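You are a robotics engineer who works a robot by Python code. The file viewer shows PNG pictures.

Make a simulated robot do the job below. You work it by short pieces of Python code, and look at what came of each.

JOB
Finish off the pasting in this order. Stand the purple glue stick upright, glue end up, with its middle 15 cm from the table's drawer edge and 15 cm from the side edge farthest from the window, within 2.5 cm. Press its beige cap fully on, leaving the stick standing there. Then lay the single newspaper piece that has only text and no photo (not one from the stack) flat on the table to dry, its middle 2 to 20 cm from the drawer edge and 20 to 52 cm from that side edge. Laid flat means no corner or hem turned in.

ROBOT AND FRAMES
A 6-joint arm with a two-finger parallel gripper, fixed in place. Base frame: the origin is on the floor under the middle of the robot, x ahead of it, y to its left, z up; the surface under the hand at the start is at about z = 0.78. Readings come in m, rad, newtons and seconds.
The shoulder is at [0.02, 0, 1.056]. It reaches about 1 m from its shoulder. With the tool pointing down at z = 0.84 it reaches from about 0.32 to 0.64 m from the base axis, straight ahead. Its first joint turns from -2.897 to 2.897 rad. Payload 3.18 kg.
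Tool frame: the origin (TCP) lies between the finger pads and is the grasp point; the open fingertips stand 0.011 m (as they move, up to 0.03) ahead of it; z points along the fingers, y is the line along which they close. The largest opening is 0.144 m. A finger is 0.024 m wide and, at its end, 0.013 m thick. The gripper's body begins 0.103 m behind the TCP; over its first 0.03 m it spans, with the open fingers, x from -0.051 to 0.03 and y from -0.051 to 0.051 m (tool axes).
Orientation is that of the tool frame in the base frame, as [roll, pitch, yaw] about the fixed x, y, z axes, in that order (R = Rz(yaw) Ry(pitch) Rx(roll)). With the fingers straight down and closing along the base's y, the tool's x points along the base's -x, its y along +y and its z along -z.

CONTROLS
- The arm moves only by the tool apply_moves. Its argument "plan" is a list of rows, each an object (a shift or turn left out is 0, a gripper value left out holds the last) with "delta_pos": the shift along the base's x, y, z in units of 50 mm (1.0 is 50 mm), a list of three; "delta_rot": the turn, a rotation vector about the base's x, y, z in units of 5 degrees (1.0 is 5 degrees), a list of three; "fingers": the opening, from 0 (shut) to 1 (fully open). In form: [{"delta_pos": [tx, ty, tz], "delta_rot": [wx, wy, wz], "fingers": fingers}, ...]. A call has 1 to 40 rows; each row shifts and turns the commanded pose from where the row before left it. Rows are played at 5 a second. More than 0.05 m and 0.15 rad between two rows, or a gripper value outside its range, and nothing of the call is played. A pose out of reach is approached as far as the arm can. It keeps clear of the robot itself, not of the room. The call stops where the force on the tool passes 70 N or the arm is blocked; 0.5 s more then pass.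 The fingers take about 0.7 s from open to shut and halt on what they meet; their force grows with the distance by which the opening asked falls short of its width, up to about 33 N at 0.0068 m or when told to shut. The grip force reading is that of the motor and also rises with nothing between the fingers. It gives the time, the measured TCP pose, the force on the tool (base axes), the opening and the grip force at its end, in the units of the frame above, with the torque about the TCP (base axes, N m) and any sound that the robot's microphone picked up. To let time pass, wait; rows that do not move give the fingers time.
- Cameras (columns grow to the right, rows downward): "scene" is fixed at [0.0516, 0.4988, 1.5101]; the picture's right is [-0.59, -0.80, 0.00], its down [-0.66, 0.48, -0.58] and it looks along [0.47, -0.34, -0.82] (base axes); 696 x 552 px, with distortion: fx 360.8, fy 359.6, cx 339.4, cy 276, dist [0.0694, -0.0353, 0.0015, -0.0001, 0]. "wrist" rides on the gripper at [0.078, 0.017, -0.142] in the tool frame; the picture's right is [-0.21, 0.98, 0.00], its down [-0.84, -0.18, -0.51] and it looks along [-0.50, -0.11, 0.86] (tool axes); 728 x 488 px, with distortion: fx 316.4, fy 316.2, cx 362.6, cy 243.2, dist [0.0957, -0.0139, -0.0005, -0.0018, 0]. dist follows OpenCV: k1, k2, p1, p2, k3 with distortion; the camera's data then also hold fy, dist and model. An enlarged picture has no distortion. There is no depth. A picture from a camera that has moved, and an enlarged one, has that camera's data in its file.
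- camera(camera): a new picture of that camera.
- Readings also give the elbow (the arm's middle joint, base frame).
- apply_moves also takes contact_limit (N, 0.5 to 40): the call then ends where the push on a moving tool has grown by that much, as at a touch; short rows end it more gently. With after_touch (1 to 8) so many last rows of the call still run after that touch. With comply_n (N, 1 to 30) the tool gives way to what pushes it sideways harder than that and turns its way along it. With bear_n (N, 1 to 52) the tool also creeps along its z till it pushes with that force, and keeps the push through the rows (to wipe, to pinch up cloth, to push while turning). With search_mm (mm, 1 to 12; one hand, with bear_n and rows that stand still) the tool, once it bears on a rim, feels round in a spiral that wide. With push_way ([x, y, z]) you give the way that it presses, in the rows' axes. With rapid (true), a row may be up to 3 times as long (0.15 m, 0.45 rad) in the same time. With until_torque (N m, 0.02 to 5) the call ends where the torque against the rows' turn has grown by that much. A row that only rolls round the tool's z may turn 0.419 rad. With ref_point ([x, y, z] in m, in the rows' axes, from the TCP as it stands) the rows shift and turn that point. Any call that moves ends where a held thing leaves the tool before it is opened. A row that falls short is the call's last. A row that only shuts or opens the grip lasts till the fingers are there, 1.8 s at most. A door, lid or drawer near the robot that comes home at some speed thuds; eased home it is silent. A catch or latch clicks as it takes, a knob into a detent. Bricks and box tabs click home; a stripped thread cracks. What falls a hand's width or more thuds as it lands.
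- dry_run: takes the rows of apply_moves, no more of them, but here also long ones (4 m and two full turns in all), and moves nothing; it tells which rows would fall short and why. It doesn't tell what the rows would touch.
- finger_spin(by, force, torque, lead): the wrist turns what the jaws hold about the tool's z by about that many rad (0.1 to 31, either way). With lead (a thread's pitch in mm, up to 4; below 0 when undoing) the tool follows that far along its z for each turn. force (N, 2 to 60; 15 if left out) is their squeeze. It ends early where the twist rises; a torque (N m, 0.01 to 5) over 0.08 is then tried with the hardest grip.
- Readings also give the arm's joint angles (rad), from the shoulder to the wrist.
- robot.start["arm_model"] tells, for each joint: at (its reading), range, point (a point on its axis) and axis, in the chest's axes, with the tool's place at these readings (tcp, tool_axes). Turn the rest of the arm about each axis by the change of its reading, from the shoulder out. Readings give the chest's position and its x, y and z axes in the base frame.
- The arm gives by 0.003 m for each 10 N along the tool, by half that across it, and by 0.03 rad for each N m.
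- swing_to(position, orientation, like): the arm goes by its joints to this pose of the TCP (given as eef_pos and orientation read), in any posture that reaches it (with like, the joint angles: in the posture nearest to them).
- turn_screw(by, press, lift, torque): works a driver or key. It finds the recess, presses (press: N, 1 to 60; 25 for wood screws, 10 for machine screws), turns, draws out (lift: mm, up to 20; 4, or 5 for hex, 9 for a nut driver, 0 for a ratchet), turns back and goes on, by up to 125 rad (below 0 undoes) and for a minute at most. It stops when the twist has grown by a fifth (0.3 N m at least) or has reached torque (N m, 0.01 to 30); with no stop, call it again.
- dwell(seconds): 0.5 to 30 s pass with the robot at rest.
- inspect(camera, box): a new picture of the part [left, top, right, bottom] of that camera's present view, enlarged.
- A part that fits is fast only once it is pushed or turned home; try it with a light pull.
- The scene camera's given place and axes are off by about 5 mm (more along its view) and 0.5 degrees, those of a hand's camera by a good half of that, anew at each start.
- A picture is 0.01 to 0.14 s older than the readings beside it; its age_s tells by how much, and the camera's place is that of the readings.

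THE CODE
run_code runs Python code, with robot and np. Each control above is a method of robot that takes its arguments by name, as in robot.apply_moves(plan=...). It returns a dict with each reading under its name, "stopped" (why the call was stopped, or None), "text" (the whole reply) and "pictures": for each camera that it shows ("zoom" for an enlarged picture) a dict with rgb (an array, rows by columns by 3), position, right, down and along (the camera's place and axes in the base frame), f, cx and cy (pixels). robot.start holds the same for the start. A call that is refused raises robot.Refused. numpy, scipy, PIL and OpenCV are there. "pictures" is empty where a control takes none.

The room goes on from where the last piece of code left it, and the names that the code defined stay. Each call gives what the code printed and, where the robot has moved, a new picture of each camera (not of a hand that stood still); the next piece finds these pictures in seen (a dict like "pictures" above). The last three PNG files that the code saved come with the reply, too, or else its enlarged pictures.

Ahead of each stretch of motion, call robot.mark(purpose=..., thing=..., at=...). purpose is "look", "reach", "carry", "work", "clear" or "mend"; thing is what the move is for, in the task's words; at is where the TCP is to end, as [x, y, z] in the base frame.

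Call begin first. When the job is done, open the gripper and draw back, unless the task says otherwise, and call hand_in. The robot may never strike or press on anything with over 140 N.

Request:
begin()

```text
The code runs in /workdir/runs/start0.
clock: 0.0
eef_pos: [0.4306, 0.0211, 0.9904]
orientation: [-3.139, -0.001, -3.141]
force: [-0.5, -0.4, 0.8]
wrist_torque: [0.01, 0.01, 0.02]
width: 0.1434
grasp_force: 0.1
joint angles: [-0.052, 0.216, 0.0, 2.016, -0.002, 0.909, 0.054]
elbow: [0.1414, 0.0063, 1.4335]
chest position: [-0.0004, 0.0012, 1.0556]
chest axes: [[1.0, -0.0002, 0.0], [0.0002, 1.0, 0.0], [0.0, 0.0, 1.0]]
at 0 s; pictures: scene, wrist
```

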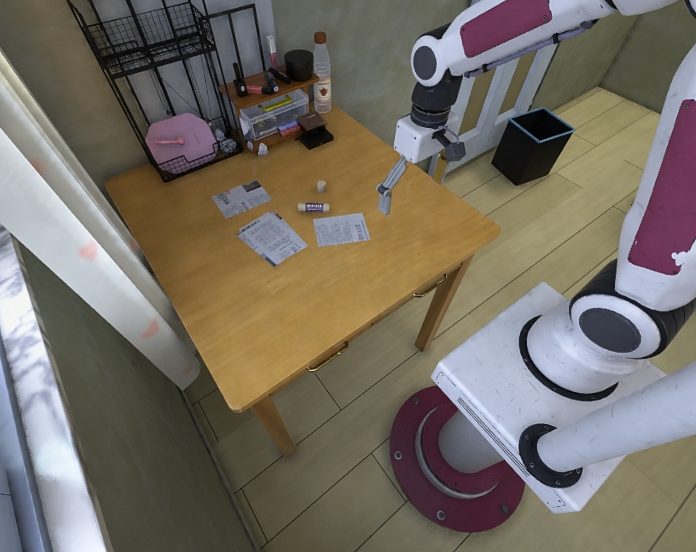

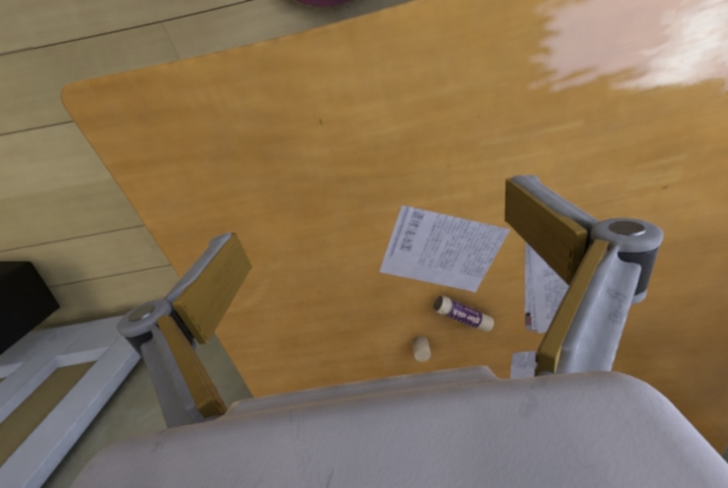

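```python
import pprint
s=robot.start
for k,v in s.items():
    if k!='pictures': print(k, v)
for c,p in s['pictures'].items():
    print(c,{k:v for k,v in p.items() if k!='rgb'})
a=robot.inspect(camera='scene',box=[200,160,390,290])
b=robot.inspect(camera='wrist',box=[370,190,570,380])
c=robot.inspect(camera='scene',box=[280,165,360,225])
print(a['text'])
print({k:v for k,v in a['pictures']['zoom'].items() if k!='rgb'})
```

```text
stopped None
text clock: 0.0
eef_pos: [0.4306, 0.0211, 0.9904]
orientation: [-3.139, -0.001, -3.141]
force: [-0.5, -0.4, 0.8]
wrist_torque: [0.01, 0.01, 0.02]
width: 0.1434
grasp_force: 0.1
joint angles: [-0.052, 0.216, 0.0, 2.016, -0.002, 0.909, 0.054]
elbow: [0.1414, 0.0063, 1.4335]
chest position: [-0.0004, 0.0012, 1.0556]
chest axes: [[1.0, -0.0002, 0.0], [0.0002, 1.0, 0.0], [0.0, 0.0, 1.0]]
clock 0.0
eef_pos [0.4306, 0.0211, 0.9904]
orientation [-3.139, -0.001, -3.141]
force [-0.5, -0.4, 0.8]
wrist_torque [0.01, 0.01, 0.02]
width 0.1434
grasp_force 0.1
joint angles [-0.052, 0.216, 0.0, 2.016, -0.002, 0.909, 0.054]
elbow [0.1414, 0.0063, 1.4335]
chest position [-0.0004, 0.0012, 1.0556]
chest axes [[1.0, -0.0002, 0.0], [0.0002, 1.0, 0.0], [0.0, 0.0, 1.0]]
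arm_model {'at': [-0.05288, 0.21625, 0.0, 2.01568, -0.00175, 0.90932, 0.05411], 'range': [[-2.86234, 2.86234], [-1.46608, 2.05949], [0.0, 0.0], [0.03491, 2.56563], [-2.86234, 2.86234], [-2.00713, 0.95993], [-3.00197, 3.00197]], 'point': [[0.02, 0.0, -0.1684], [0.02, 0.0, 0.0], [0.0453, 0.0013, 0.1153], [0.1416, 0.0064, 0.3761], [0.25, 0.0122, 0.3402], [0.4304, 0.0217, 0.1997], [0.4304, 0.0216, 0.1297]], 'axis': [[0.0, 0.0, -1.0], [-0.0529, 0.9986, 0.0], [0.0, 0.0, 0.0], [-0.0529, 0.9986, 0.0], [0.7882, 0.0417, -0.614], [-0.054, 0.9985, -0.0014], [0.0004, -0.0014, -1.0]], 'slides': [False, False, False, False, False, False, False], 'tcp': [0.4305, 0.0214, -0.0663], 'tool_axes': [[-1.0, 0.0, -0.0004], [0.0, 1.0, -0.0014], [0.0004, -0.0014, -1.0]]}
scene {'position': array([0.0516, 0.4988, 1.5101]), 'right': array([-0.5936, -0.8047,  0.    ]), 'down': array([-0.6566,  0.4844, -0.5781]), 'along': array([ 0.4652, -0.3432, -0.8159]), 'f': 360.8, 'cx': 339.4, 'cy': 276.0, 'fy': 359.6, 'dist': array([ 0.0694, -0.0353,  0.0015, -0.0001,  0.    ]), 'model': 'radial', 'age_s': 0.041}
wrist {'position': array([0.3532, 0.0399, 1.1322]), 'right': array([ 2.103e-01,  9.776e-01, -9.000e-04]), 'down': array([ 0.8418, -0.1807,  0.5086]), 'along': array([ 0.497 , -0.1077, -0.861 ]), 'f': 316.4, 'cx': 362.6, 'cy': 243.2, 'fy': 316.2, 'dist': array([ 0.0957, -0.0139, -0.0005, -0.0018,  0.    ]), 'model': 'radial', 'age_s': 0.032}
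3.69 times; it has an f, cx and cy of its own
{'position': array([0.0516, 0.4988, 1.5101]), 'right': array([-0.5936, -0.8047,  0.    ]), 'down': array([-0.6566,  0.4844, -0.5781]), 'along': array([ 0.4652, -0.3432, -0.8159]), 'f': 1331.6, 'cx': 509.4, 'cy': 462.0, 'age_s': 0.081}
at 3 s; pictures: 002_zoom.png, 003_zoom.png, 004_zoom.png
```

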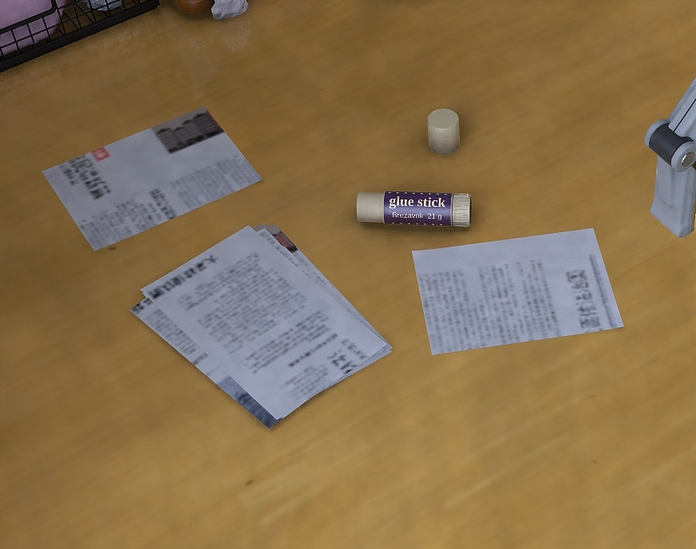

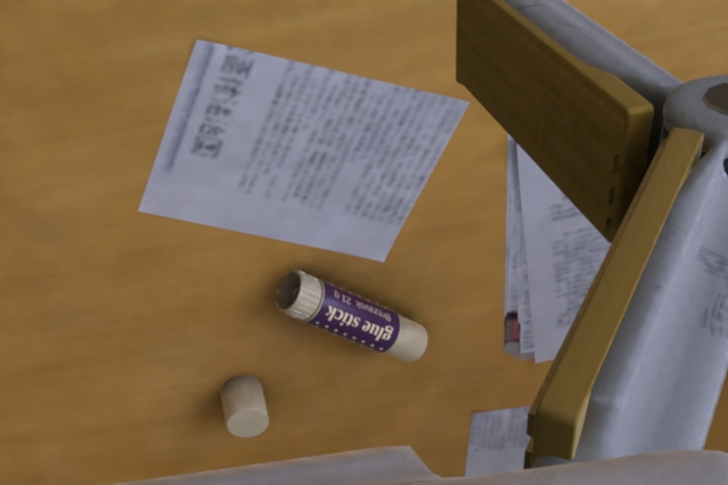

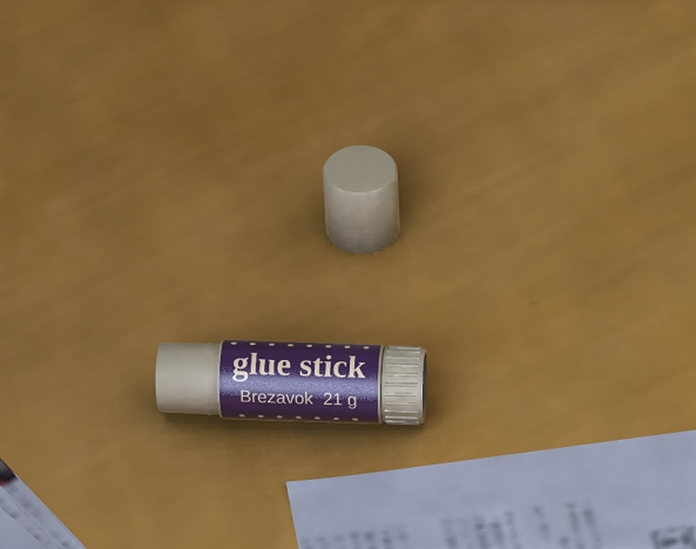

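```python
import cv2
from PIL import Image
from scipy.spatial.transform import Rotation as Rot
def ray(p,u,v):
    f=p['f']; fy=p.get('fy',f)
    if 'dist' in p and p['dist'] is not None:
        K=np.array([[f,0,p['cx']],[0,fy,p['cy']],[0,0,1.]])
        x,y=cv2.undistortPoints(np.array([[[u,v]]],float),K,np.array(p['dist'],float))[0,0]
    else:
        x=(u-p['cx'])/f; y=(v-p['cy'])/fy
    d=x*np.array(p['right'])+y*np.array(p['down'])+np.array(p['along'])
    return np.array(p['position']),d/np.linalg.norm(d)
def onz(p,u,v,z):
    o,d=ray(p,u,v); return o+d*(z-o[2])/d[2]
def tri(obs):
    A=np.zeros((3,3));b=np.zeros(3);R=[]
    for p,u,v in obs:
        o,d=ray(p,u,v);M=np.eye(3)-np.outer(d,d);A+=M;b+=M@o;R.append((o,M))
    x=np.linalg.solve(A,b)
    return x,[np.linalg.norm(M@(x-o)) for o,M in R]
def proj(p,X):
    X=np.atleast_2d(X)-np.array(p['position'])
    c=np.stack([X@np.array(p['right']),X@np.array(p['down']),X@np.array(p['along'])],1)
    f=p['f']; fy=p.get('fy',f)
    K=np.array([[f,0,p['cx']],[0,fy,p['cy']],[0,0,1.]])
    dist=np.array(p['dist'],float) if 'dist' in p else np.zeros(5)
    return cv2.projectPoints(c,np.zeros(3),np.zeros(3),K,dist)[0][:,0]
Za=a['pictures']['zoom'];Zb=b['pictures']['zoom'];Zc=c['pictures']['zoom']
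S0=robot.start['pictures']['scene'];W0=robot.start['pictures']['wrist']
np.set_printoptions(precision=4,suppress=True)
# paper corners
for (u,v),(u2,v2) in zip([(412,251),(594,228),(623,326),(432,354)],[(384,262),(138,210),(197,39),(469,101)]):
    print(tri([(Za,u,v),(Zb,u2,v2)]), onz(Za,u,v,.78), onz(Zb,u2,v2,.78))
print('cap top',tri([(Zc,360,168),(Zb,248,423)]))
z1=robot.inspect(camera='scene',box=[440,190,530,270])['pictures']['zoom']
z2=robot.inspect(camera='scene',box=[195,360,295,440])['pictures']['zoom']
z3=robot.inspect(camera='wrist',box=[30,40,210,170])['pictures']['zoom']
```

```text
(array([0.6691, 0.1346, 0.7793]), [np.float64(0.0004860244052083496), np.float64(0.00048602440520847283)]) [0.6692 0.1348 0.78  ] [0.6679 0.1344 0.78  ]
(array([0.6061, 0.0086, 0.7795]), [np.float64(0.000575606015678035), np.float64(0.0005756060156779066)]) [0.6065 0.0088 0.78  ] [0.6051 0.0086 0.78  ]
(array([0.5153, 0.0538, 0.78  ]), [np.float64(0.0007501853647015071), np.float64(0.0007501853647015993)]) [0.5162 0.0538 0.78  ] [0.5145 0.0536 0.78  ]
(array([0.577 , 0.1794, 0.7781]), [np.float64(0.0008076307105457431), np.float64(0.0008076307105458547)]) [0.5766 0.1801 0.78  ] [0.5748 0.1783 0.78  ]
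cap top (array([0.7544, 0.0455, 0.8034]), [np.float64(0.0009482779175970462), np.float64(0.0009482779175971421)])
at 7 s; pictures: 005_zoom.png, 006_zoom.png, 007_zoom.png
```

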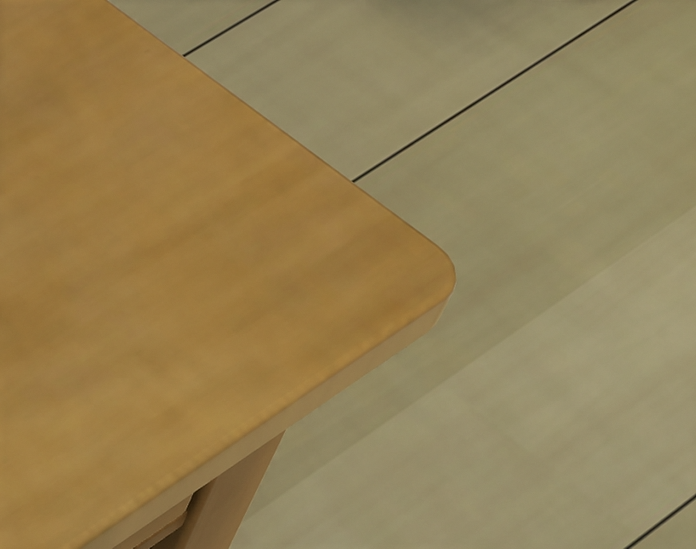

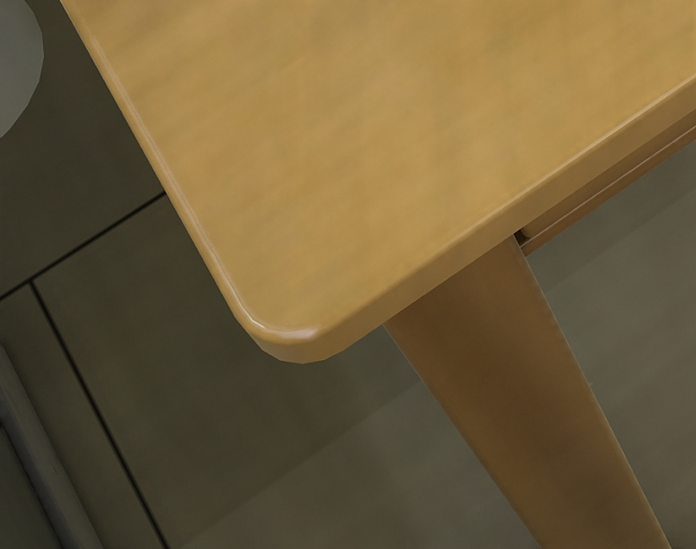

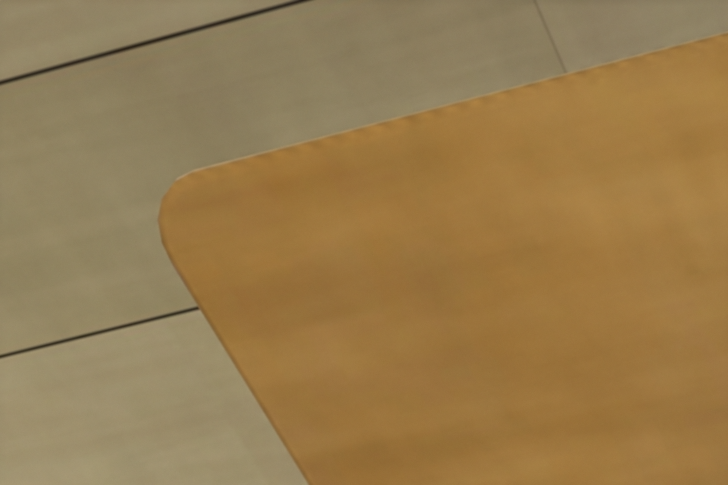

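```python
zt=0.779
for n,p,pts in [('z1 side',z1,[(108,0),(184,55),(353,181),(430,240)]),('z1 front',z1,[(430,305),(280,410),(80,543)]),('z2 front',z2,[(335,326),(510,205),(690,80)]),('z2 left',z2,[(65,0),(235,300)]),
   ('z3 front',z3,[(200,168),(566,73),(727,33)]),('z3 side',z3,[(175,268),(199,308),(308,484)]),('W',W0,[(410,1),(252,398)]),('S',S0,[(106,182),(338,106)])]:
    print(n,[onz(p,u,v,zt)[:2] for u,v in pts])
zs=robot.inspect(camera='wrist',box=[400,285,520,365])['pictures']['zoom']
zs2=robot.inspect(camera='scene',box=[292,192,336,224])['pictures']['zoom']
zs3=robot.inspect(camera='scene',box=[350,90,490,230])['pictures']['zoom']
```

```text
z1 side [array([ 0.5276, -0.2565]), array([ 0.4843, -0.2572]), array([ 0.3921, -0.257 ]), array([ 0.352 , -0.2563])]
z1 front [array([ 0.3292, -0.2287]), array([ 0.3281, -0.1407]), array([ 0.3289, -0.0339])]
z2 front [array([0.3264, 0.5295]), array([0.327, 0.472]), array([0.3277, 0.4092])]
z2 left [array([0.4633, 0.5502]), array([0.35  , 0.5491])]
z3 front [array([ 0.328 , -0.2329]), array([ 0.3281, -0.1284]), array([ 0.3285, -0.0849])]
z3 side [array([ 0.3485, -0.2552]), array([ 0.3592, -0.2554]), array([ 0.4106, -0.2554])]
W [array([0.3282, 0.0871]), array([ 0.824, -0.259])]
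S [array([1.1552, 0.5438]), array([ 1.0891, -0.2603])]
at 10 s; pictures: 008_zoom.png, 009_zoom.png, 010_zoom.png
```

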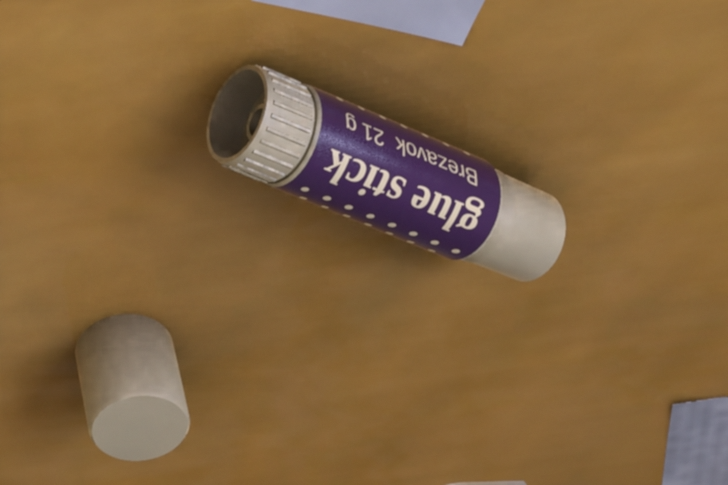

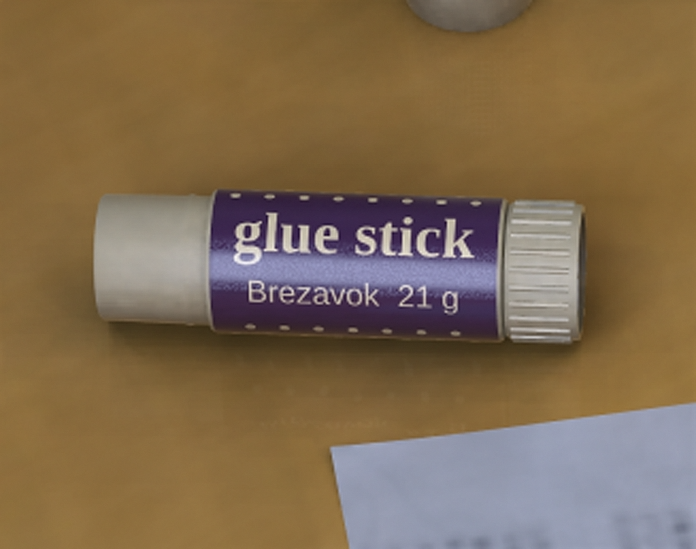

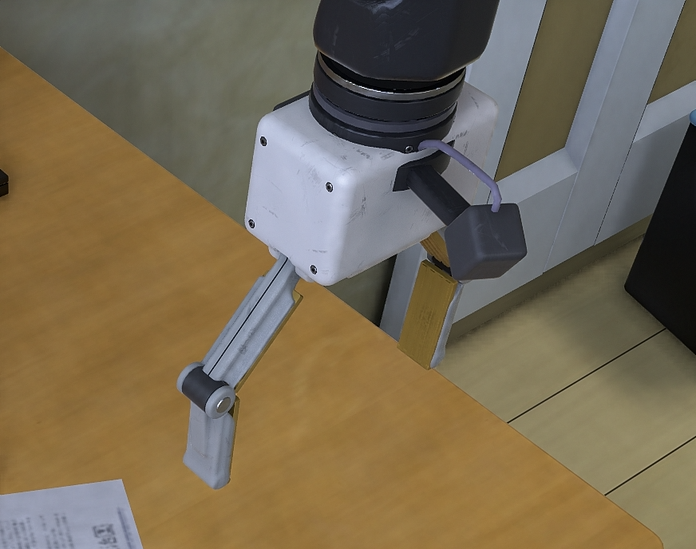

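```python
# stick silhouette points
def raydist_line(p,u,v,P,A):
    o,d=ray(p,u,v); n=np.cross(d,A); n/=np.linalg.norm(n); return abs((P-o)@n)
print('base ctr',tri([(zs,237,115),(zs2,581,272)]))
print('tip ctr',tri([(zs,540,238),(zs2,100,257)]))
for z in (0.790,):
    print([onz(zs2,u,v,z) for u,v in [(581,272),(505,270),(214,261),(100,257)]])
    print([onz(zs,u,v,z) for u,v in [(237,115),(540,238)]])
P=onz(zs2,581,272,.79);Q=onz(zs2,100,257,.79);A=(Q-P);L=np.linalg.norm(A);A/=L
print(L,A,np.degrees(np.arctan2(A[1],A[0])))
print('body r',[raydist_line(zs2,u,v,P,A) for u,v in [(360,194),(358,337),(150,195),(150,322),(545,200),(545,343)]])
print('body r',[raydist_line(zs,u,v,P,A) for u,v in [(410,129),(372,225)]])
C=np.array([0.7544,0.0455,0.79])
print('cap r',[raydist_line(Zc,u,v,C,np.array([0,0,1.])) for u,v in [(323,170),(398,170),(325,228),(400,228)]])
print(onz(Zc,362.5,228,.779),onz(zs,124,348,.779),tri([(Zc,360,168),(zs,141,428)]))

M=robot.start['arm_model']
q0=np.array(M['at']);rng=np.array(M['range']);pts=np.array(M['point']);axs=np.array(M['axis'])
chest=np.array([0,0,1.056])
tcp0=np.array(M['tcp']);R0=np.array(M['tool_axes']).T
idx=[0,1,3,4,5,6]
def fk(q,full=False):
    R=np.eye(3);t=np.zeros(3);J=[];P=[]
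    for i in idx:
        ax=axs[i]/np.linalg.norm(axs[i])
        P.append(R@pts[i]+t+chest);J.append(R@ax)
        Ri=Rot.from_rotvec(ax*(q[i]-q0[i])).as_matrix()
        t=R@(pts[i]-Ri@pts[i])+t;R=R@Ri
    p=R@tcp0+t+chest;Rt=R@R0
    if full: return p,Rt,np.array(P),np.array(J)
    return p,Rt
def ik(p,R,q,it=60):
    q=np.array(q,float).copy()
    for k in range(it):
        pc,Rc,P,J=fk(q,True)
        e=np.r_[p-pc,0.3*Rot.from_matrix(R@Rc.T).as_rotvec()]
        if np.linalg.norm(e)<1e-5: break
        Jm=np.r_[np.cross(J,pc-P).T,0.3*J.T]
        dq=Jm.T@np.linalg.solve(Jm@Jm.T+1e-5*np.eye(6),e)
        m=np.abs(dq).max()
        if m>0.4:dq*=0.4/m
        q[idx]+=dq
    return q,np.linalg.norm(e)
def margin(q): return np.minimum(q-rng[:,0],rng[:,1]-q)[idx]
print(fk(q0))
```

```text
base ctr (array([0.6694, 0.08  , 0.79  ]), [np.float64(0.00040558716454117946), np.float64(0.0004055871645409625)])
tip ctr (array([0.7226, 0.1476, 0.791 ]), [np.float64(0.0004425384892727964), np.float64(0.00044253848927286536)])
[array([0.67  , 0.0798, 0.79  ]), array([0.6784, 0.0905, 0.79  ]), array([0.7112, 0.131 , 0.79  ]), array([0.7242, 0.1469, 0.79  ])]
[array([0.6689, 0.08  , 0.79  ]), array([0.7231, 0.1479, 0.79  ])]
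0.08621468120774067 [0.6285 0.7778 0.    ] 51.05998641219989
body r [np.float64(0.012455106347407999), np.float64(0.012660748716092678), np.float64(0.011146143495723201), np.float64(0.01117032965533393), np.float64(0.012404537804206275), np.float64(0.012679810153541055)]
body r [np.float64(0.013314841757986626), np.float64(0.010994371997179604)]
cap r [np.float64(0.012649318107142031), np.float64(0.012547801747605553), np.float64(0.013228135677937337), np.float64(0.012457934185033676)]
[0.7542 0.0461 0.779 ] [0.7521 0.0454 0.779 ] (array([0.7544, 0.0456, 0.8037]), [np.float64(0.0007720660326447092), np.float64(0.0007720660326450182)])
(array([0.4305, 0.0214, 0.9897]), array([[-1.    ,  0.    ,  0.0004],
       [ 0.    ,  1.    , -0.0014],
       [-0.0004, -0.0014, -1.    ]]))
at 10 s; pictures: none, as the robot has not moved
```

```python
B=np.array([0.669,0.080,0.7915]);A=np.array([np.cos(np.radians(51.3)),np.sin(np.radians(51.3)),0]);N=np.array([A[1],-A[0],0]);Z=np.array([0,0,1.])
def frame(t,xh):
    t=t/np.linalg.norm(t);x=xh-(xh@t)*t;x/=np.linalg.norm(x);return np.c_[x,np.cross(t,x),t]
def allik(p,R):
    out=[]
    for j5 in (-2.6,-1.3,0,1.3,2.6):
      for j6 in (-1.2,0.7):
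        for j7 in (-2.5,0,2.5):
            q,e=ik(p,R,[0,0.7,0,1.5,j5,j6,j7])
            if e<1e-3:
                q=(q+np.pi)%(2*np.pi)-np.pi
                if q[3]>0.2 and abs(q[0])<1.6 and not any(np.abs(q-o).max()<0.05 for o in out): out.append(q)
    return out
for beta in (0,10,20,30):
  for phi in (0,10):
    b_,f_=np.radians([beta,phi])
    t=-np.sin(b_)*A+np.cos(b_)*(-np.cos(f_)*Z+np.sin(f_)*N)
    p=B+0.05*A-0.015*t
    print(beta,phi,[(q.round(2),margin(q).min().round(2)) for q in allik(p,frame(t,A))])
T=np.array([0.477,-0.106,0.779])
for beta in (10,20):
  for psi in range(-180,180,30):
    b_,s_=np.radians([beta,psi])
    t=np.array([np.cos(b_)*np.cos(s_),np.cos(b_)*np.sin(s_),-np.sin(b_)])
    p=T+0.05*Z-0.015*t
    print(beta,psi,[(q.round(2),margin(q).min().round(2)) for q in allik(p,frame(t,Z))])
```

```text
0 0 [(array([-0.17,  1.13,  0.  ,  0.9 , -3.14, -1.11, -0.72]), np.float64(-0.28)), (array([-0.17,  1.13,  0.  ,  0.9 ,  0.  ,  1.11,  2.42]), np.float64(-0.15))]
0 10 [(array([-0.23,  1.04,  0.  ,  1.12,  2.96, -0.88, -0.56]), np.float64(-0.1)), (array([-0.23,  1.04,  0.  ,  1.12, -0.18,  0.88,  2.58]), np.float64(0.08))]
10 0 [(array([-0.22,  1.34,  0.  ,  0.47,  3.03, -1.47, -0.66]), np.float64(-0.17)), (array([-0.22,  1.34,  0.  ,  0.47, -0.11,  1.47,  2.48]), np.float64(-0.51))]
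10 10 [(array([-0.27,  1.18,  0.  ,  0.83,  2.88, -1.19, -0.5 ]), np.float64(-0.02)), (array([-0.27,  1.18,  0.  ,  0.83, -0.26,  1.19,  2.64]), np.float64(-0.23))]
20 0 []
20 10 []
30 0 []
30 10 []
10 -180 []
10 -150 [(array([-0.05,  1.54,  0.  ,  0.61,  2.51, -2.26,  2.62]), np.float64(-0.26)), (array([-0.05,  1.54,  0.  ,  0.61, -0.63,  2.26, -0.52]), np.float64(-1.3))]
10 -120 [(array([-0.22,  1.28,  0.  ,  1.26,  2.3 , -1.81,  2.7 ]), np.float64(0.2)), (array([-0.22,  1.28,  0.  ,  1.26, -0.84,  1.81, -0.44]), np.float64(-0.85))]
10 -90 [(array([-0.36,  1.11,  0.  ,  1.79,  1.96, -1.48,  2.91]), np.float64(0.09)), (array([-0.36,  1.11,  0.  ,  1.79, -1.18,  1.48, -0.23]), np.float64(-0.52))]
10 -60 [(array([-0.4 ,  1.06,  0.  ,  2.24,  1.42, -1.42, -2.98]), np.float64(0.02)), (array([-0.4 ,  1.06,  0.  ,  2.25, -1.72,  1.42,  0.16]), np.float64(-0.46))]
10 -30 [(array([-0.15,  1.16,  0.  ,  2.57,  0.69, -1.86, -2.77]), np.float64(-0.01)), (array([-0.15,  1.16,  0.  ,  2.57, -2.45,  1.86,  0.37]), np.float64(-0.9))]
10 0 [(array([ 0.53,  1.18,  0.  ,  2.6 , -0.57, -1.94,  2.81]), np.float64(-0.03)), (array([ 0.53,  1.18,  0.  ,  2.6 ,  2.58,  1.94, -0.33]), np.float64(-0.98))]
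10 30 [(array([ 0.84,  1.06,  0.  ,  2.3 , -1.34, -1.44,  2.93]), np.float64(0.07)), (array([ 0.84,  1.06,  0.  ,  2.3 ,  1.81,  1.44, -0.21]), np.float64(-0.48))]
10 60 [(array([ 0.83,  1.1 ,  0.  ,  1.85, -1.9 , -1.46, -2.96]), np.float64(0.05)), (array([0.83, 1.1 , 0.  , 1.85, 1.24, 1.46, 0.19]), np.float64(-0.5))]
10 90 [(array([ 0.7 ,  1.25,  0.  ,  1.33, -2.27, -1.76, -2.72]), np.float64(0.25)), (array([0.7 , 1.25, 0.  , 1.33, 0.88, 1.76, 0.43]), np.float64(-0.8))]
10 120 [(array([ 0.53,  1.5 ,  0.  ,  0.71, -2.49, -2.19, -2.63]), np.float64(-0.19)), (array([0.53, 1.5 , 0.  , 0.71, 0.65, 2.19, 0.51]), np.float64(-1.23))]
10 150 []
20 -180 []
20 -150 [(array([-0.04,  1.37,  0.  ,  0.84,  2.62, -2.05,  2.71]), np.float64(-0.04)), (array([-0.04,  1.37,  0.  ,  0.84, -0.52,  2.05, -0.44]), np.float64(-1.09))]
20 -120 [(array([-0.21,  1.16,  0.  ,  1.37,  2.36, -1.65,  2.69]), np.float64(0.31)), (array([-0.21,  1.16,  0.  ,  1.37, -0.78,  1.65, -0.45]), np.float64(-0.69))]
20 -90 [(array([-0.33,  1.  ,  0.  ,  1.86,  1.99, -1.33,  2.86]), np.float64(0.14)), (array([-0.33,  1.  ,  0.  ,  1.86, -1.16,  1.33, -0.28]), np.float64(-0.37))]
20 -60 [(array([-0.36,  0.92,  0.  ,  2.3 ,  1.38, -1.24, -3.06]), np.float64(-0.06)), (array([-0.36,  0.92,  0.  ,  2.3 , -1.76,  1.24,  0.08]), np.float64(-0.28))]
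20 -30 [(array([-0.11,  0.98,  0.  ,  2.63,  0.59, -1.61, -2.87]), np.float64(-0.06)), (array([-0.11,  0.98,  0.  ,  2.63, -2.55,  1.61,  0.27]), np.float64(-0.65))]
20 0 [(array([ 0.5 ,  1.  ,  0.  ,  2.66, -0.47, -1.68,  2.9 ]), np.float64(-0.09)), (array([ 0.5 ,  1.  ,  0.  ,  2.66,  2.67,  1.68, -0.24]), np.float64(-0.72))]
20 30 [(array([ 0.81,  0.92,  0.  ,  2.35, -1.29, -1.26,  3.01]), np.float64(-0.0)), (array([ 0.81,  0.92,  0.  ,  2.35,  1.86,  1.26, -0.14]), np.float64(-0.3))]
20 60 [(array([ 0.8 ,  0.98,  0.  ,  1.92, -1.92, -1.3 , -2.9 ]), np.float64(0.1)), (array([0.8 , 0.98, 0.  , 1.92, 1.22, 1.3 , 0.24]), np.float64(-0.34))]
20 90 [(array([ 0.68,  1.14,  0.  ,  1.43, -2.32, -1.6 , -2.71]), np.float64(0.3)), (array([0.68, 1.14, 0.  , 1.43, 0.82, 1.6 , 0.44]), np.float64(-0.64))]
20 120 [(array([ 0.52,  1.34,  0.  ,  0.91, -2.59, -2.  , -2.7 ]), np.float64(0.01)), (array([0.52, 1.34, 0.  , 0.91, 0.55, 2.  , 0.45]), np.float64(-1.04))]
20 150 []
at 10 s; pictures: none, as the robot has not moved
```

```python
h=0.060
for beta in (0,2,4,6):
  for phi in (9,11,13,15):
    b_,f_=np.radians([beta,phi])
    t=-np.sin(b_)*A+np.cos(b_)*(-np.cos(f_)*Z+np.sin(f_)*N)
    p=B+h*A-0.023*t
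    r=[]
    for off in (np.zeros(3),-0.05*t,np.array([-0.03,0.0,0.06])):
        q,e=ik(p+off,frame(t,A),[-0.23,1.04,0,1.12,-0.18,0.88,2.58]); r.append(q[5].round(3))
    print(beta,phi,r,q.round(2))
for beta in (0,3):
  for psi in (10,15,20,25,30,35):
    b_,s_=np.radians([beta,psi])
    t=np.array([np.cos(b_)*np.cos(s_),np.cos(b_)*np.sin(s_),-np.sin(b_)])
    p=T+h*Z-0.023*t
    o=[]
    for off in (np.zeros(3),0.07*Z,0.07*Z-0.03*t):
        q,e=ik(p+off,frame(t,Z),[0.84,1.06,0,2.3,-1.34,-1.44,2.93]); o.append((q.round(2),margin(q).min().round(2)))
    print(beta,psi,o)
zb=robot.inspect(camera='scene',box=[400,240,696,530])['pictures']['zoom']
zw=robot.inspect(camera='scene',box=[360,0,560,230])['pictures']['zoom']
```

```text
0 9 [np.float64(0.94), np.float64(1.009), np.float64(0.953)] [-0.24  0.89  0.    1.21 -0.15  0.95  2.57]
0 11 [np.float64(0.899), np.float64(0.966), np.float64(0.916)] [-0.26  0.88  0.    1.24 -0.19  0.92  2.61]
0 13 [np.float64(0.861), np.float64(0.925), np.float64(0.882)] [-0.27  0.87  0.    1.27 -0.24  0.88  2.66]
0 15 [np.float64(0.826), np.float64(0.887), np.float64(0.849)] [-0.28  0.85  0.    1.31 -0.29  0.85  2.7 ]
2 9 [np.float64(0.999), np.float64(1.073), np.float64(1.007)] [-0.25  0.91  0.    1.16 -0.17  1.01  2.59]
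2 11 [np.float64(0.959), np.float64(1.029), np.float64(0.971)] [-0.27  0.9   0.    1.2  -0.21  0.97  2.63]
2 13 [np.float64(0.921), np.float64(0.988), np.float64(0.937)] [-0.28  0.89  0.    1.23 -0.26  0.94  2.67]
2 15 [np.float64(0.885), np.float64(0.95), np.float64(0.905)] [-0.29  0.88  0.    1.26 -0.3   0.9   2.72]
4 9 [np.float64(1.061), np.float64(1.139), np.float64(1.063)] [-0.26  0.94  0.    1.11 -0.19  1.06  2.61]
4 11 [np.float64(1.02), np.float64(1.094), np.float64(1.027)] [-0.28  0.92  0.    1.15 -0.23  1.03  2.64]
4 13 [np.float64(0.982), np.float64(1.053), np.float64(0.993)] [-0.29  0.91  0.    1.18 -0.27  0.99  2.68]
4 15 [np.float64(0.946), np.float64(1.015), np.float64(0.961)] [-0.3   0.9   0.    1.22 -0.31  0.96  2.73]
6 9 [np.float64(1.126), np.float64(1.21), np.float64(1.12)] [-0.27  0.97  0.    1.06 -0.21  1.12  2.62]
6 11 [np.float64(1.083), np.float64(1.163), np.float64(1.084)] [-0.28  0.95  0.    1.1  -0.25  1.08  2.66]
6 13 [np.float64(1.044), np.float64(1.12), np.float64(1.05)] [-0.3   0.94  0.    1.13 -0.28  1.05  2.69]
6 15 [np.float64(1.009), np.float64(1.081), np.float64(1.018)] [-0.31  0.92  0.    1.17 -0.33  1.02  2.74]
0 10 [(array([ 0.74,  1.26,  0.  ,  2.47, -1.  , -1.92,  2.66]), np.float64(0.09)), (array([ 0.74,  1.04,  0.  ,  2.6 , -0.97, -1.87,  2.74]), np.float64(-0.03)), (array([ 0.85,  1.06,  0.  ,  2.64, -1.09, -1.85,  2.65]), np.float64(-0.08))]
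0 15 [(array([ 0.79,  1.23,  0.  ,  2.42, -1.11, -1.81,  2.69]), np.float64(0.15)), (array([ 0.79,  1.01,  0.  ,  2.54, -1.09, -1.77,  2.78]), np.float64(0.02)), (array([ 0.9 ,  1.03,  0.  ,  2.58, -1.2 , -1.75,  2.71]), np.float64(-0.01))]
0 20 [(array([ 0.84,  1.2 ,  0.  ,  2.37, -1.22, -1.73,  2.74]), np.float64(0.2)), (array([ 0.84,  0.99,  0.  ,  2.48, -1.2 , -1.69,  2.83]), np.float64(0.08)), (array([ 0.94,  1.  ,  0.  ,  2.51, -1.31, -1.67,  2.79]), np.float64(0.06))]
0 25 [(array([ 0.86,  1.19,  0.  ,  2.3 , -1.32, -1.66,  2.8 ]), np.float64(0.2)), (array([ 0.86,  0.98,  0.  ,  2.42, -1.31, -1.64,  2.9 ]), np.float64(0.11)), (array([ 0.96,  0.98,  0.  ,  2.44, -1.4 , -1.62,  2.87]), np.float64(0.13))]
0 30 [(array([ 0.88,  1.17,  0.  ,  2.24, -1.41, -1.61,  2.88]), np.float64(0.13)), (array([ 0.88,  0.97,  0.  ,  2.35, -1.41, -1.6 ,  2.97]), np.float64(0.03)), (array([ 0.97,  0.97,  0.  ,  2.36, -1.5 , -1.58,  2.95]), np.float64(0.05))]
0 35 [(array([ 0.89,  1.16,  0.  ,  2.17, -1.5 , -1.58,  2.95]), np.float64(0.05)), (array([ 0.89,  0.97,  0.  ,  2.28, -1.5 , -1.58,  3.04]), np.float64(-0.04)), (array([ 0.98,  0.97,  0.  ,  2.28, -1.59, -1.57,  3.04]), np.float64(-0.04))]
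3 10 [(array([ 0.73,  1.21,  0.  ,  2.5 , -0.97, -1.86,  2.68]), np.float64(0.07)), (array([ 0.73,  0.98,  0.  ,  2.62, -0.94, -1.8 ,  2.77]), np.float64(-0.06)), (array([ 0.84,  1.  ,  0.  ,  2.67, -1.06, -1.79,  2.69]), np.float64(-0.1))]
3 15 [(array([ 0.79,  1.18,  0.  ,  2.45, -1.08, -1.76,  2.71]), np.float64(0.12)), (array([ 0.79,  0.96,  0.  ,  2.57, -1.07, -1.71,  2.81]), np.float64(-0.0)), (array([ 0.9 ,  0.97,  0.  ,  2.6 , -1.18, -1.69,  2.75]), np.float64(-0.04))]
3 20 [(array([ 0.83,  1.16,  0.  ,  2.39, -1.19, -1.67,  2.76]), np.float64(0.17)), (array([ 0.83,  0.94,  0.  ,  2.5 , -1.18, -1.63,  2.86]), np.float64(0.06)), (array([ 0.94,  0.94,  0.  ,  2.53, -1.29, -1.61,  2.82]), np.float64(0.03))]
3 25 [(array([ 0.86,  1.14,  0.  ,  2.33, -1.3 , -1.61,  2.82]), np.float64(0.18)), (array([ 0.86,  0.93,  0.  ,  2.44, -1.29, -1.58,  2.92]), np.float64(0.08)), (array([ 0.96,  0.93,  0.  ,  2.46, -1.39, -1.56,  2.9 ]), np.float64(0.1))]
3 30 [(array([ 0.88,  1.13,  0.  ,  2.27, -1.4 , -1.56,  2.89]), np.float64(0.11)), (array([ 0.88,  0.92,  0.  ,  2.37, -1.4 , -1.54,  2.99]), np.float64(0.01)), (array([ 0.97,  0.92,  0.  ,  2.38, -1.49, -1.53,  2.98]), np.float64(0.02))]
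3 35 [(array([ 0.89,  1.12,  0.  ,  2.2 , -1.49, -1.53,  2.97]), np.float64(0.04)), (array([ 0.89,  0.92,  0.  ,  2.29, -1.5 , -1.52,  3.07]), np.float64(-0.06)), (array([ 0.97,  0.92,  0.  ,  2.3 , -1.58, -1.52,  3.07]), np.float64(-0.06))]
at 13 s; pictures: 011_zoom.png, 012_zoom.png
```

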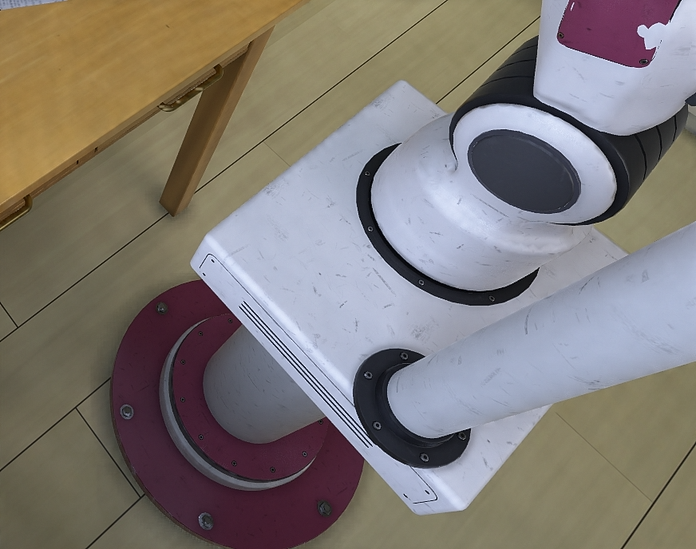

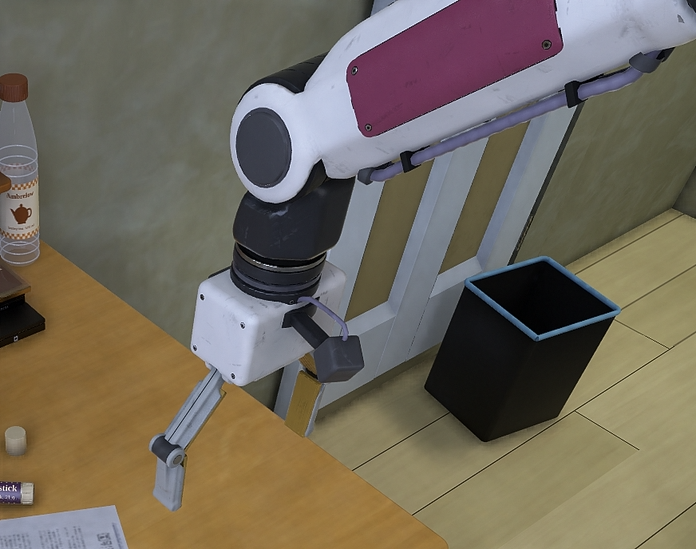

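```python
print('plate corners',[onz(zb,u,v,0.87) for u,v in [(402,80),(205,237),(470,490)]])
state={'r':robot.start}
def cur():
    r=state['r']; return np.array(r['eef_pos']),Rot.from_euler('xyz',r['orientation']).as_matrix(),np.array(r['joint angles'])
cmd={'p':cur()[0],'R':cur()[1],'f':1.0}
def rows_from(poses,fing=None,p=None,R=None):
    p=cmd['p'] if p is None else p; R=cmd['R'] if R is None else R
    rows=[]
    for i,(pp,RR) in enumerate(poses):
        row={'delta_pos':[float(x) for x in (pp-p)/0.05],'delta_rot':[float(x) for x in np.degrees(Rot.from_matrix(RR@R.T).as_rotvec())/5]}
        if fing is not None and fing[i] is not None: row['fingers']=float(fing[i])
        rows.append(row);p,R=pp,RR
    return rows
def maxstep(rows): return max(np.linalg.norm(r['delta_pos'])*.05 for r in rows),max(np.radians(np.linalg.norm(r['delta_rot'])*5) for r in rows)
def ease(n,a=0.25):
    t=(np.arange(n)+0.5)/n; v=np.minimum(1,np.minimum(t/a,(1-t)/a)); s=np.cumsum(v); return s/s[-1]
def show(r):
    state['r']=r; print(r['text']); print('stopped:',r['stopped'])
def play(poses,fing=None,**kw):
    rows=rows_from(poses,fing)
    r=robot.apply_moves(plan=rows,**kw); show(r)
    if r['stopped']: cmd['p'],cmd['R']=cur()[:2]
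    else: cmd['p'],cmd['R']=poses[-1][0].copy(),poses[-1][1].copy()
    print('err',cur()[0]-poses[-1][0],np.degrees(Rot.from_matrix(cur()[1]@poses[-1][1].T).as_rotvec()))
    return r
def lin(p1,R1,n,p0=None,R0_=None,a=0.25):
    p0=cmd['p'] if p0 is None else p0; R0_=cmd['R'] if R0_ is None else R0_
    w=Rot.from_matrix(R1@R0_.T).as_rotvec()
    return [(p0+(p1-p0)*s,Rot.from_rotvec(w*s).as_matrix()@R0_) for s in ease(n,a)]
def chk(poses,q):
    out=[]
    for p,R in poses:
        q,e=ik(p,R,q); out.append(q.copy())
        if e>1e-3: print('ik fail',p)
    out=np.array(out); print('min margin',np.array([margin(x) for x in out]).min(0),'max dq',np.abs(np.diff(out,axis=0)).max(0)); return out
def stickR(beta,phi):
    b_,f_=np.radians([beta,phi])
    t=-np.sin(b_)*A+np.cos(b_)*(-np.cos(f_)*Z+np.sin(f_)*N); return frame(t,A)
h=0.061
Rg=stickR(1,11.5); pg=B+h*A-0.024*Rg[:,2]
Rpre=stickR(-2,11.5); ppre=pg-0.045*Rg[:,2]
qa,_=ik(cmd['p'],cmd['R'],q0); qpre,e=ik(ppre,Rpre,[-0.23,1.04,0,1.12,-0.18,0.88,2.58]); print(qpre,ik(pg,Rg,qpre))
ss=ease(21,0.2)
poses=[fk(qa+(qpre-qa)*s) for s in ss]
fing=[1+(0.042/0.144-1)*min(1,(i+1)/14) for i in range(len(ss))]
rows=rows_from(poses,fing);print(maxstep(rows)); print(np.array([p for p,R in poses])[::3])
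print(robot.dry_run(plan=rows)['text'])
```

```text
plate corners [array([ 0.1496, -0.1087,  0.87  ]), array([0.1496, 0.1994, 0.87  ]), array([-0.1228,  0.1818,  0.87  ])]
[-0.2534  0.9425  0.      1.1572 -0.1779  0.9004  2.5971] (array([-0.2544,  1.0476,  0.    ,  1.0753, -0.2151,  0.923 ,  2.6244]), np.float64(1.5585225540144787e-08))
(np.float64(0.02010033439478119), np.float64(0.13457581108413127))
[[0.4329 0.0215 0.99  ]
 [0.4676 0.0291 0.9835]
 [0.5234 0.0449 0.9679]
 [0.5751 0.0642 0.9471]
 [0.622  0.0866 0.9214]
 [0.6632 0.1114 0.8915]
 [0.692  0.1328 0.8646]]
every row is in reach
at 17 s; pictures: scene, wrist
```

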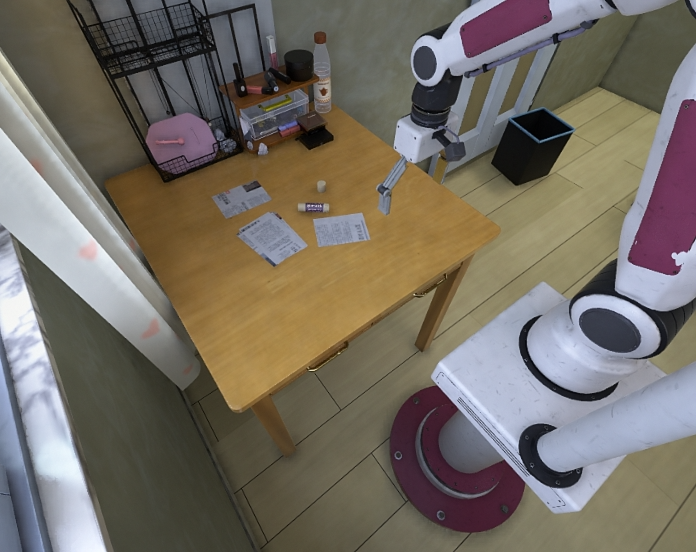

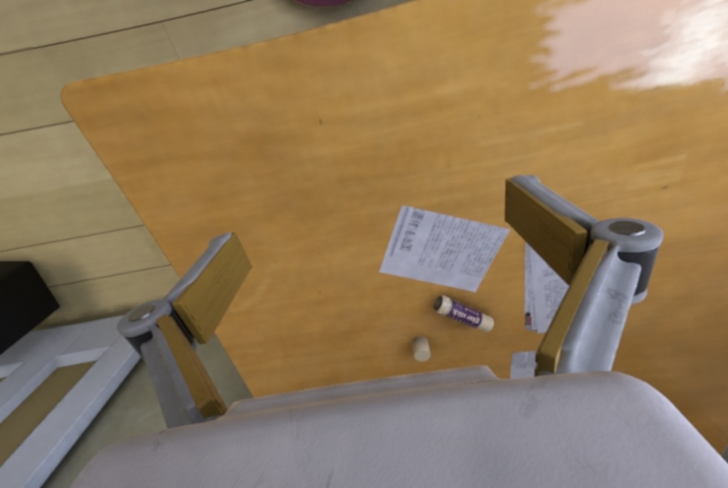

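```python
def placeR(beta,psi):
    b_,s_=np.radians([beta,psi])
    return frame(np.array([np.cos(b_)*np.cos(s_),np.cos(b_)*np.sin(s_),-np.sin(b_)]),Z)
for psi in (25,-90):
    Rp=placeR(1,psi); pp=T+h*Z-0.024*Rp[:,2]
    print(psi,robot.dry_run(plan=rows_from([(pp,Rp)]))['text'])
Rp=placeR(1,25); pp=T+h*Z-0.024*Rp[:,2]
q2,e=ik(pp+0.04*Z,Rp,[0.84,1.06,0,2.3,-1.34,-1.44,2.93])
for s in np.linspace(0,1,11):
    p,R,P_,J_=fk(qpre+(q2-qpre)*s,True); print(p,R[:,2],P_[4], np.linalg.norm(p-(ppre+(pp+0.04*Z-ppre)*s)).round(3))
```

```text
25 would fall short: row 1 (row 1: joint 5 at its end (1 is at the shoulder); short by 0.154 m and 2.147 rad; another posture of the arm reaches the last pose)
-90 would fall short: row 1 (row 1: joint 5 at its end (1 is at the shoulder); short by 0.175 m and 1.955 rad; another posture of the arm reaches the last pose)
[0.6972 0.1371 0.8591] [ 0.1773 -0.0973 -0.9793] [0.65   0.1631 1.1196] 0.0
[0.7242 0.0537 0.8242] [ 0.2954 -0.1327 -0.9461] [0.6456 0.089  1.0759] 0.086
[ 0.7335 -0.0193  0.7941] [ 0.3979 -0.1394 -0.9068] [0.6277 0.0179 1.0353] 0.152
[ 0.7268 -0.0771  0.768 ] [ 0.487  -0.1101 -0.8665] [ 0.5972 -0.0478  0.9984] 0.198
[ 0.7061 -0.1174  0.7467] [ 0.5643 -0.044  -0.8244] [ 0.556  -0.1056  0.966 ] 0.222
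[ 0.6742 -0.1397  0.7327] [ 0.6318  0.0535 -0.7733] [ 0.5061 -0.1539  0.9384] 0.226
[ 0.6342 -0.1458  0.7297] [ 0.6925  0.1713 -0.7008] [ 0.45   -0.1912  0.9161] 0.21
[ 0.5897 -0.1396  0.7415] [ 0.7499  0.2917 -0.5937] [ 0.3902 -0.2171  0.8995] 0.177
[ 0.544  -0.1275  0.7709] [ 0.8069  0.3912 -0.4426] [ 0.3293 -0.2315  0.8887] 0.129
[ 0.4992 -0.1171  0.8182] [ 0.8618  0.4432 -0.2468] [ 0.2699 -0.2349  0.8839] 0.068
[ 0.4553 -0.1161  0.8804] [ 0.9062  0.4226 -0.0175] [ 0.2142 -0.2285  0.8851] 0.0
at 19 s; pictures: scene, wrist
```

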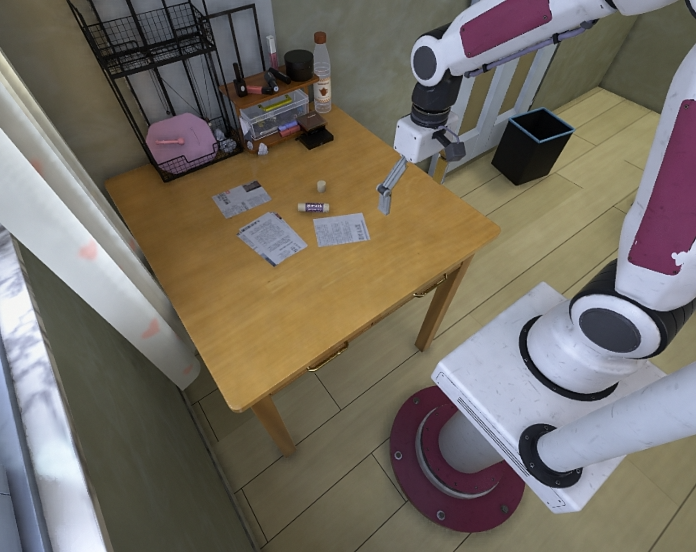

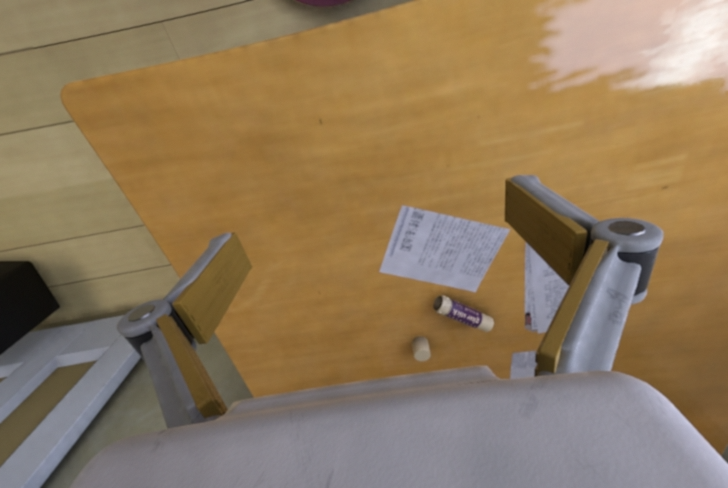

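```python
def ikpos(p,q):
    q=np.array(q,float).copy()
    for k in range(60):
        pc,Rc,P,J=fk(q,True); e=p-pc
        if np.linalg.norm(e)<1e-6:break
        Jm=np.cross(J,pc-P).T[:,:3]
        dq=np.linalg.solve(Jm.T@Jm+1e-6*np.eye(3),Jm.T@e); m=np.abs(dq).max()
        if m>0.3:dq*=0.3/m
        q[[0,1,3]]+=dq
    return q
def bez(P,s):
    P=[np.array(x,float) for x in P]
    while len(P)>1: P=[a_*(1-s)+b_*s for a_,b_ in zip(P[:-1],P[1:])]
    return P[0]
def ramp(s,a,b,e=0.2):
    u=np.clip((s-a)/(b-a),0,1); v=1/(1-e)
    return v*u*u/(2*e) if u<e else (1-v*(1-u)**2/(2*e) if u>1-e else v*(u-e/2))
def wristpath(qs,qe,ctrl,n,r5=(0,1),r6=(0,1),r7=(0,1),a=0.15):
    q=qs.copy();poses=[];Q=[]
    for s in ease(n,a):
        for j,r in ((4,r5),(5,r6),(6,r7)): q[j]=qs[j]+(qe[j]-qs[j])*ramp(s,*r)
        q=ikpos(bez(ctrl,s),q); poses.append(fk(q));Q.append(q.copy())
    return poses,np.array(Q)
qg,_=ik(pg,Rg,qpre)
pe=pp+0.03*Z
q2,e=ik(pe,Rp,q2)
carry,Q=wristpath(qg,q2,[pg,pg+np.array([-0.02,0.01,0.14]),pe+np.array([0.06,0.0,0.09]),pe],30,r5=(0.45,1),r6=(0.0,0.95),r7=(0.45,1))
print(maxstep(rows_from(carry,p=pg,R=Rg)))
for (p,R),q in zip(carry,Q):
    low=min((p+R@np.array(v))[2] for v in [(-h,0,0.0365),(-h,0.0125,0.024),(-h,-0.0125,0.024),(-.051,.051,-.103),(-.051,-.051,-.103)])
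    print(p,R[:,2],q.round(2),round(low,3))
print(robot.dry_run(plan=rows_from(poses[2::3]+[(pg,Rg)]+carry+[(pp,Rp)]))['text'])
```

```text
(np.float64(0.019281020535855287), np.float64(0.11407295536119119))
[0.7034 0.131  0.8168] [ 0.1458 -0.1379 -0.9797] [-0.25  1.04  0.    1.08 -0.22  0.92  2.62] 0.782
[0.7025 0.1312 0.8222] [ 0.1498 -0.1365 -0.9793] [-0.26  1.03  0.    1.09 -0.22  0.92  2.62] 0.787
[0.7007 0.1309 0.8308] [ 0.1588 -0.1327 -0.9784] [-0.25  1.01  0.    1.12 -0.22  0.91  2.62] 0.795
[0.6974 0.1293 0.8423] [ 0.1766 -0.1244 -0.9764] [-0.25  0.97  0.    1.16 -0.22  0.88  2.62] 0.806
[0.6922 0.1254 0.8559] [ 0.2093 -0.1083 -0.9718] [-0.25  0.91  0.    1.25 -0.22  0.82  2.62] 0.818
[0.6859 0.1195 0.8684] [ 0.2539 -0.0858 -0.9634] [-0.23  0.84  0.    1.35 -0.22  0.73  2.62] 0.828
[0.6786 0.112  0.8797] [ 0.3111 -0.0571 -0.9487] [-0.22  0.77  0.    1.47 -0.22  0.61  2.62] 0.836
[0.6703 0.1028 0.8898] [ 0.375  -0.0261 -0.9267] [-0.2   0.71  0.    1.59 -0.22  0.48  2.62] 0.843
[0.6612 0.0923 0.8987] [ 0.4372  0.0021 -0.8993] [-0.17  0.64  0.    1.71 -0.22  0.35  2.62] 0.849
[0.6514 0.0806 0.9065] [ 0.4974  0.0266 -0.8671] [-0.15  0.59  0.    1.82 -0.22  0.22  2.62] 0.854
[0.6409 0.0679 0.9132] [ 0.5548  0.0466 -0.8307] [-0.12  0.54  0.    1.92 -0.22  0.09  2.62] 0.858
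[0.6299 0.0545 0.9188] [ 0.6093  0.0616 -0.7906] [-0.09  0.51  0.    2.02 -0.22 -0.04  2.62] 0.862
[0.6184 0.0404 0.9233] [ 0.6602  0.0712 -0.7477] [-0.05  0.47  0.    2.11 -0.22 -0.18  2.62] 0.865
[0.6066 0.0259 0.9267] [ 0.7073  0.0756 -0.7028] [-0.01  0.45  0.    2.2  -0.22 -0.31  2.62] 0.867
[0.5945 0.0111 0.929 ] [ 0.7493  0.0817 -0.6572] [ 0.03  0.44  0.    2.28 -0.24 -0.44  2.63] 0.868
[ 0.5822 -0.0036  0.9302] [ 0.7852  0.0975 -0.6115] [ 0.08  0.44  0.    2.35 -0.3  -0.57  2.64] 0.869
[ 0.5697 -0.0183  0.9304] [ 0.8149  0.1264 -0.5657] [ 0.15  0.45  0.    2.41 -0.4  -0.7   2.66] 0.869
[ 0.5573 -0.0326  0.9296] [ 0.8401  0.1605 -0.5182] [ 0.24  0.48  0.    2.45 -0.49 -0.83  2.68] 0.867
[ 0.545  -0.0464  0.9278] [ 0.8621  0.1966 -0.467 ] [ 0.32  0.51  0.    2.49 -0.59 -0.97  2.7 ] 0.864
[ 0.5329 -0.0595  0.925 ] [ 0.8819  0.2332 -0.4098] [ 0.41  0.57  0.    2.51 -0.69 -1.1   2.72] 0.86
[ 0.5211 -0.0717  0.9212] [ 0.8998  0.2686 -0.3437] [ 0.5   0.64  0.    2.52 -0.79 -1.23  2.74] 0.855
[ 0.5096 -0.0828  0.9164] [ 0.9155  0.3011 -0.267 ] [ 0.58  0.72  0.    2.51 -0.88 -1.36  2.76] 0.85
[ 0.4986 -0.0926  0.9106] [ 0.9246  0.3297 -0.191 ] [ 0.66  0.81  0.    2.5  -0.98 -1.47  2.78] 0.845
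[ 0.4881 -0.101   0.904 ] [ 0.926   0.3576 -0.1213] [ 0.72  0.89  0.    2.46 -1.08 -1.55  2.8 ] 0.839
[ 0.4783 -0.1077  0.8963] [ 0.9192  0.3889 -0.0616] [ 0.78  0.97  0.    2.42 -1.18 -1.6   2.82] 0.833
[ 0.4693 -0.1126  0.8878] [ 0.9094  0.4153 -0.0231] [ 0.82  1.02  0.    2.38 -1.25 -1.63  2.83] 0.826
[ 0.4628 -0.115   0.8805] [ 0.9048  0.4257 -0.0143] [ 0.85  1.05  0.    2.37 -1.29 -1.63  2.84] 0.819
[ 0.4585 -0.1159  0.875 ] [ 0.9045  0.4263 -0.0144] [ 0.86  1.07  0.    2.37 -1.31 -1.63  2.84] 0.814
[ 0.456  -0.1161  0.8716] [ 0.9056  0.4238 -0.0164] [ 0.86  1.08  0.    2.37 -1.31 -1.63  2.84] 0.81
[ 0.4553 -0.1161  0.8704] [ 0.9062  0.4226 -0.0175] [ 0.87  1.08  0.    2.37 -1.31 -1.63  2.84] 0.809
every row is in reach
at 19 s; pictures: scene, wrist
```

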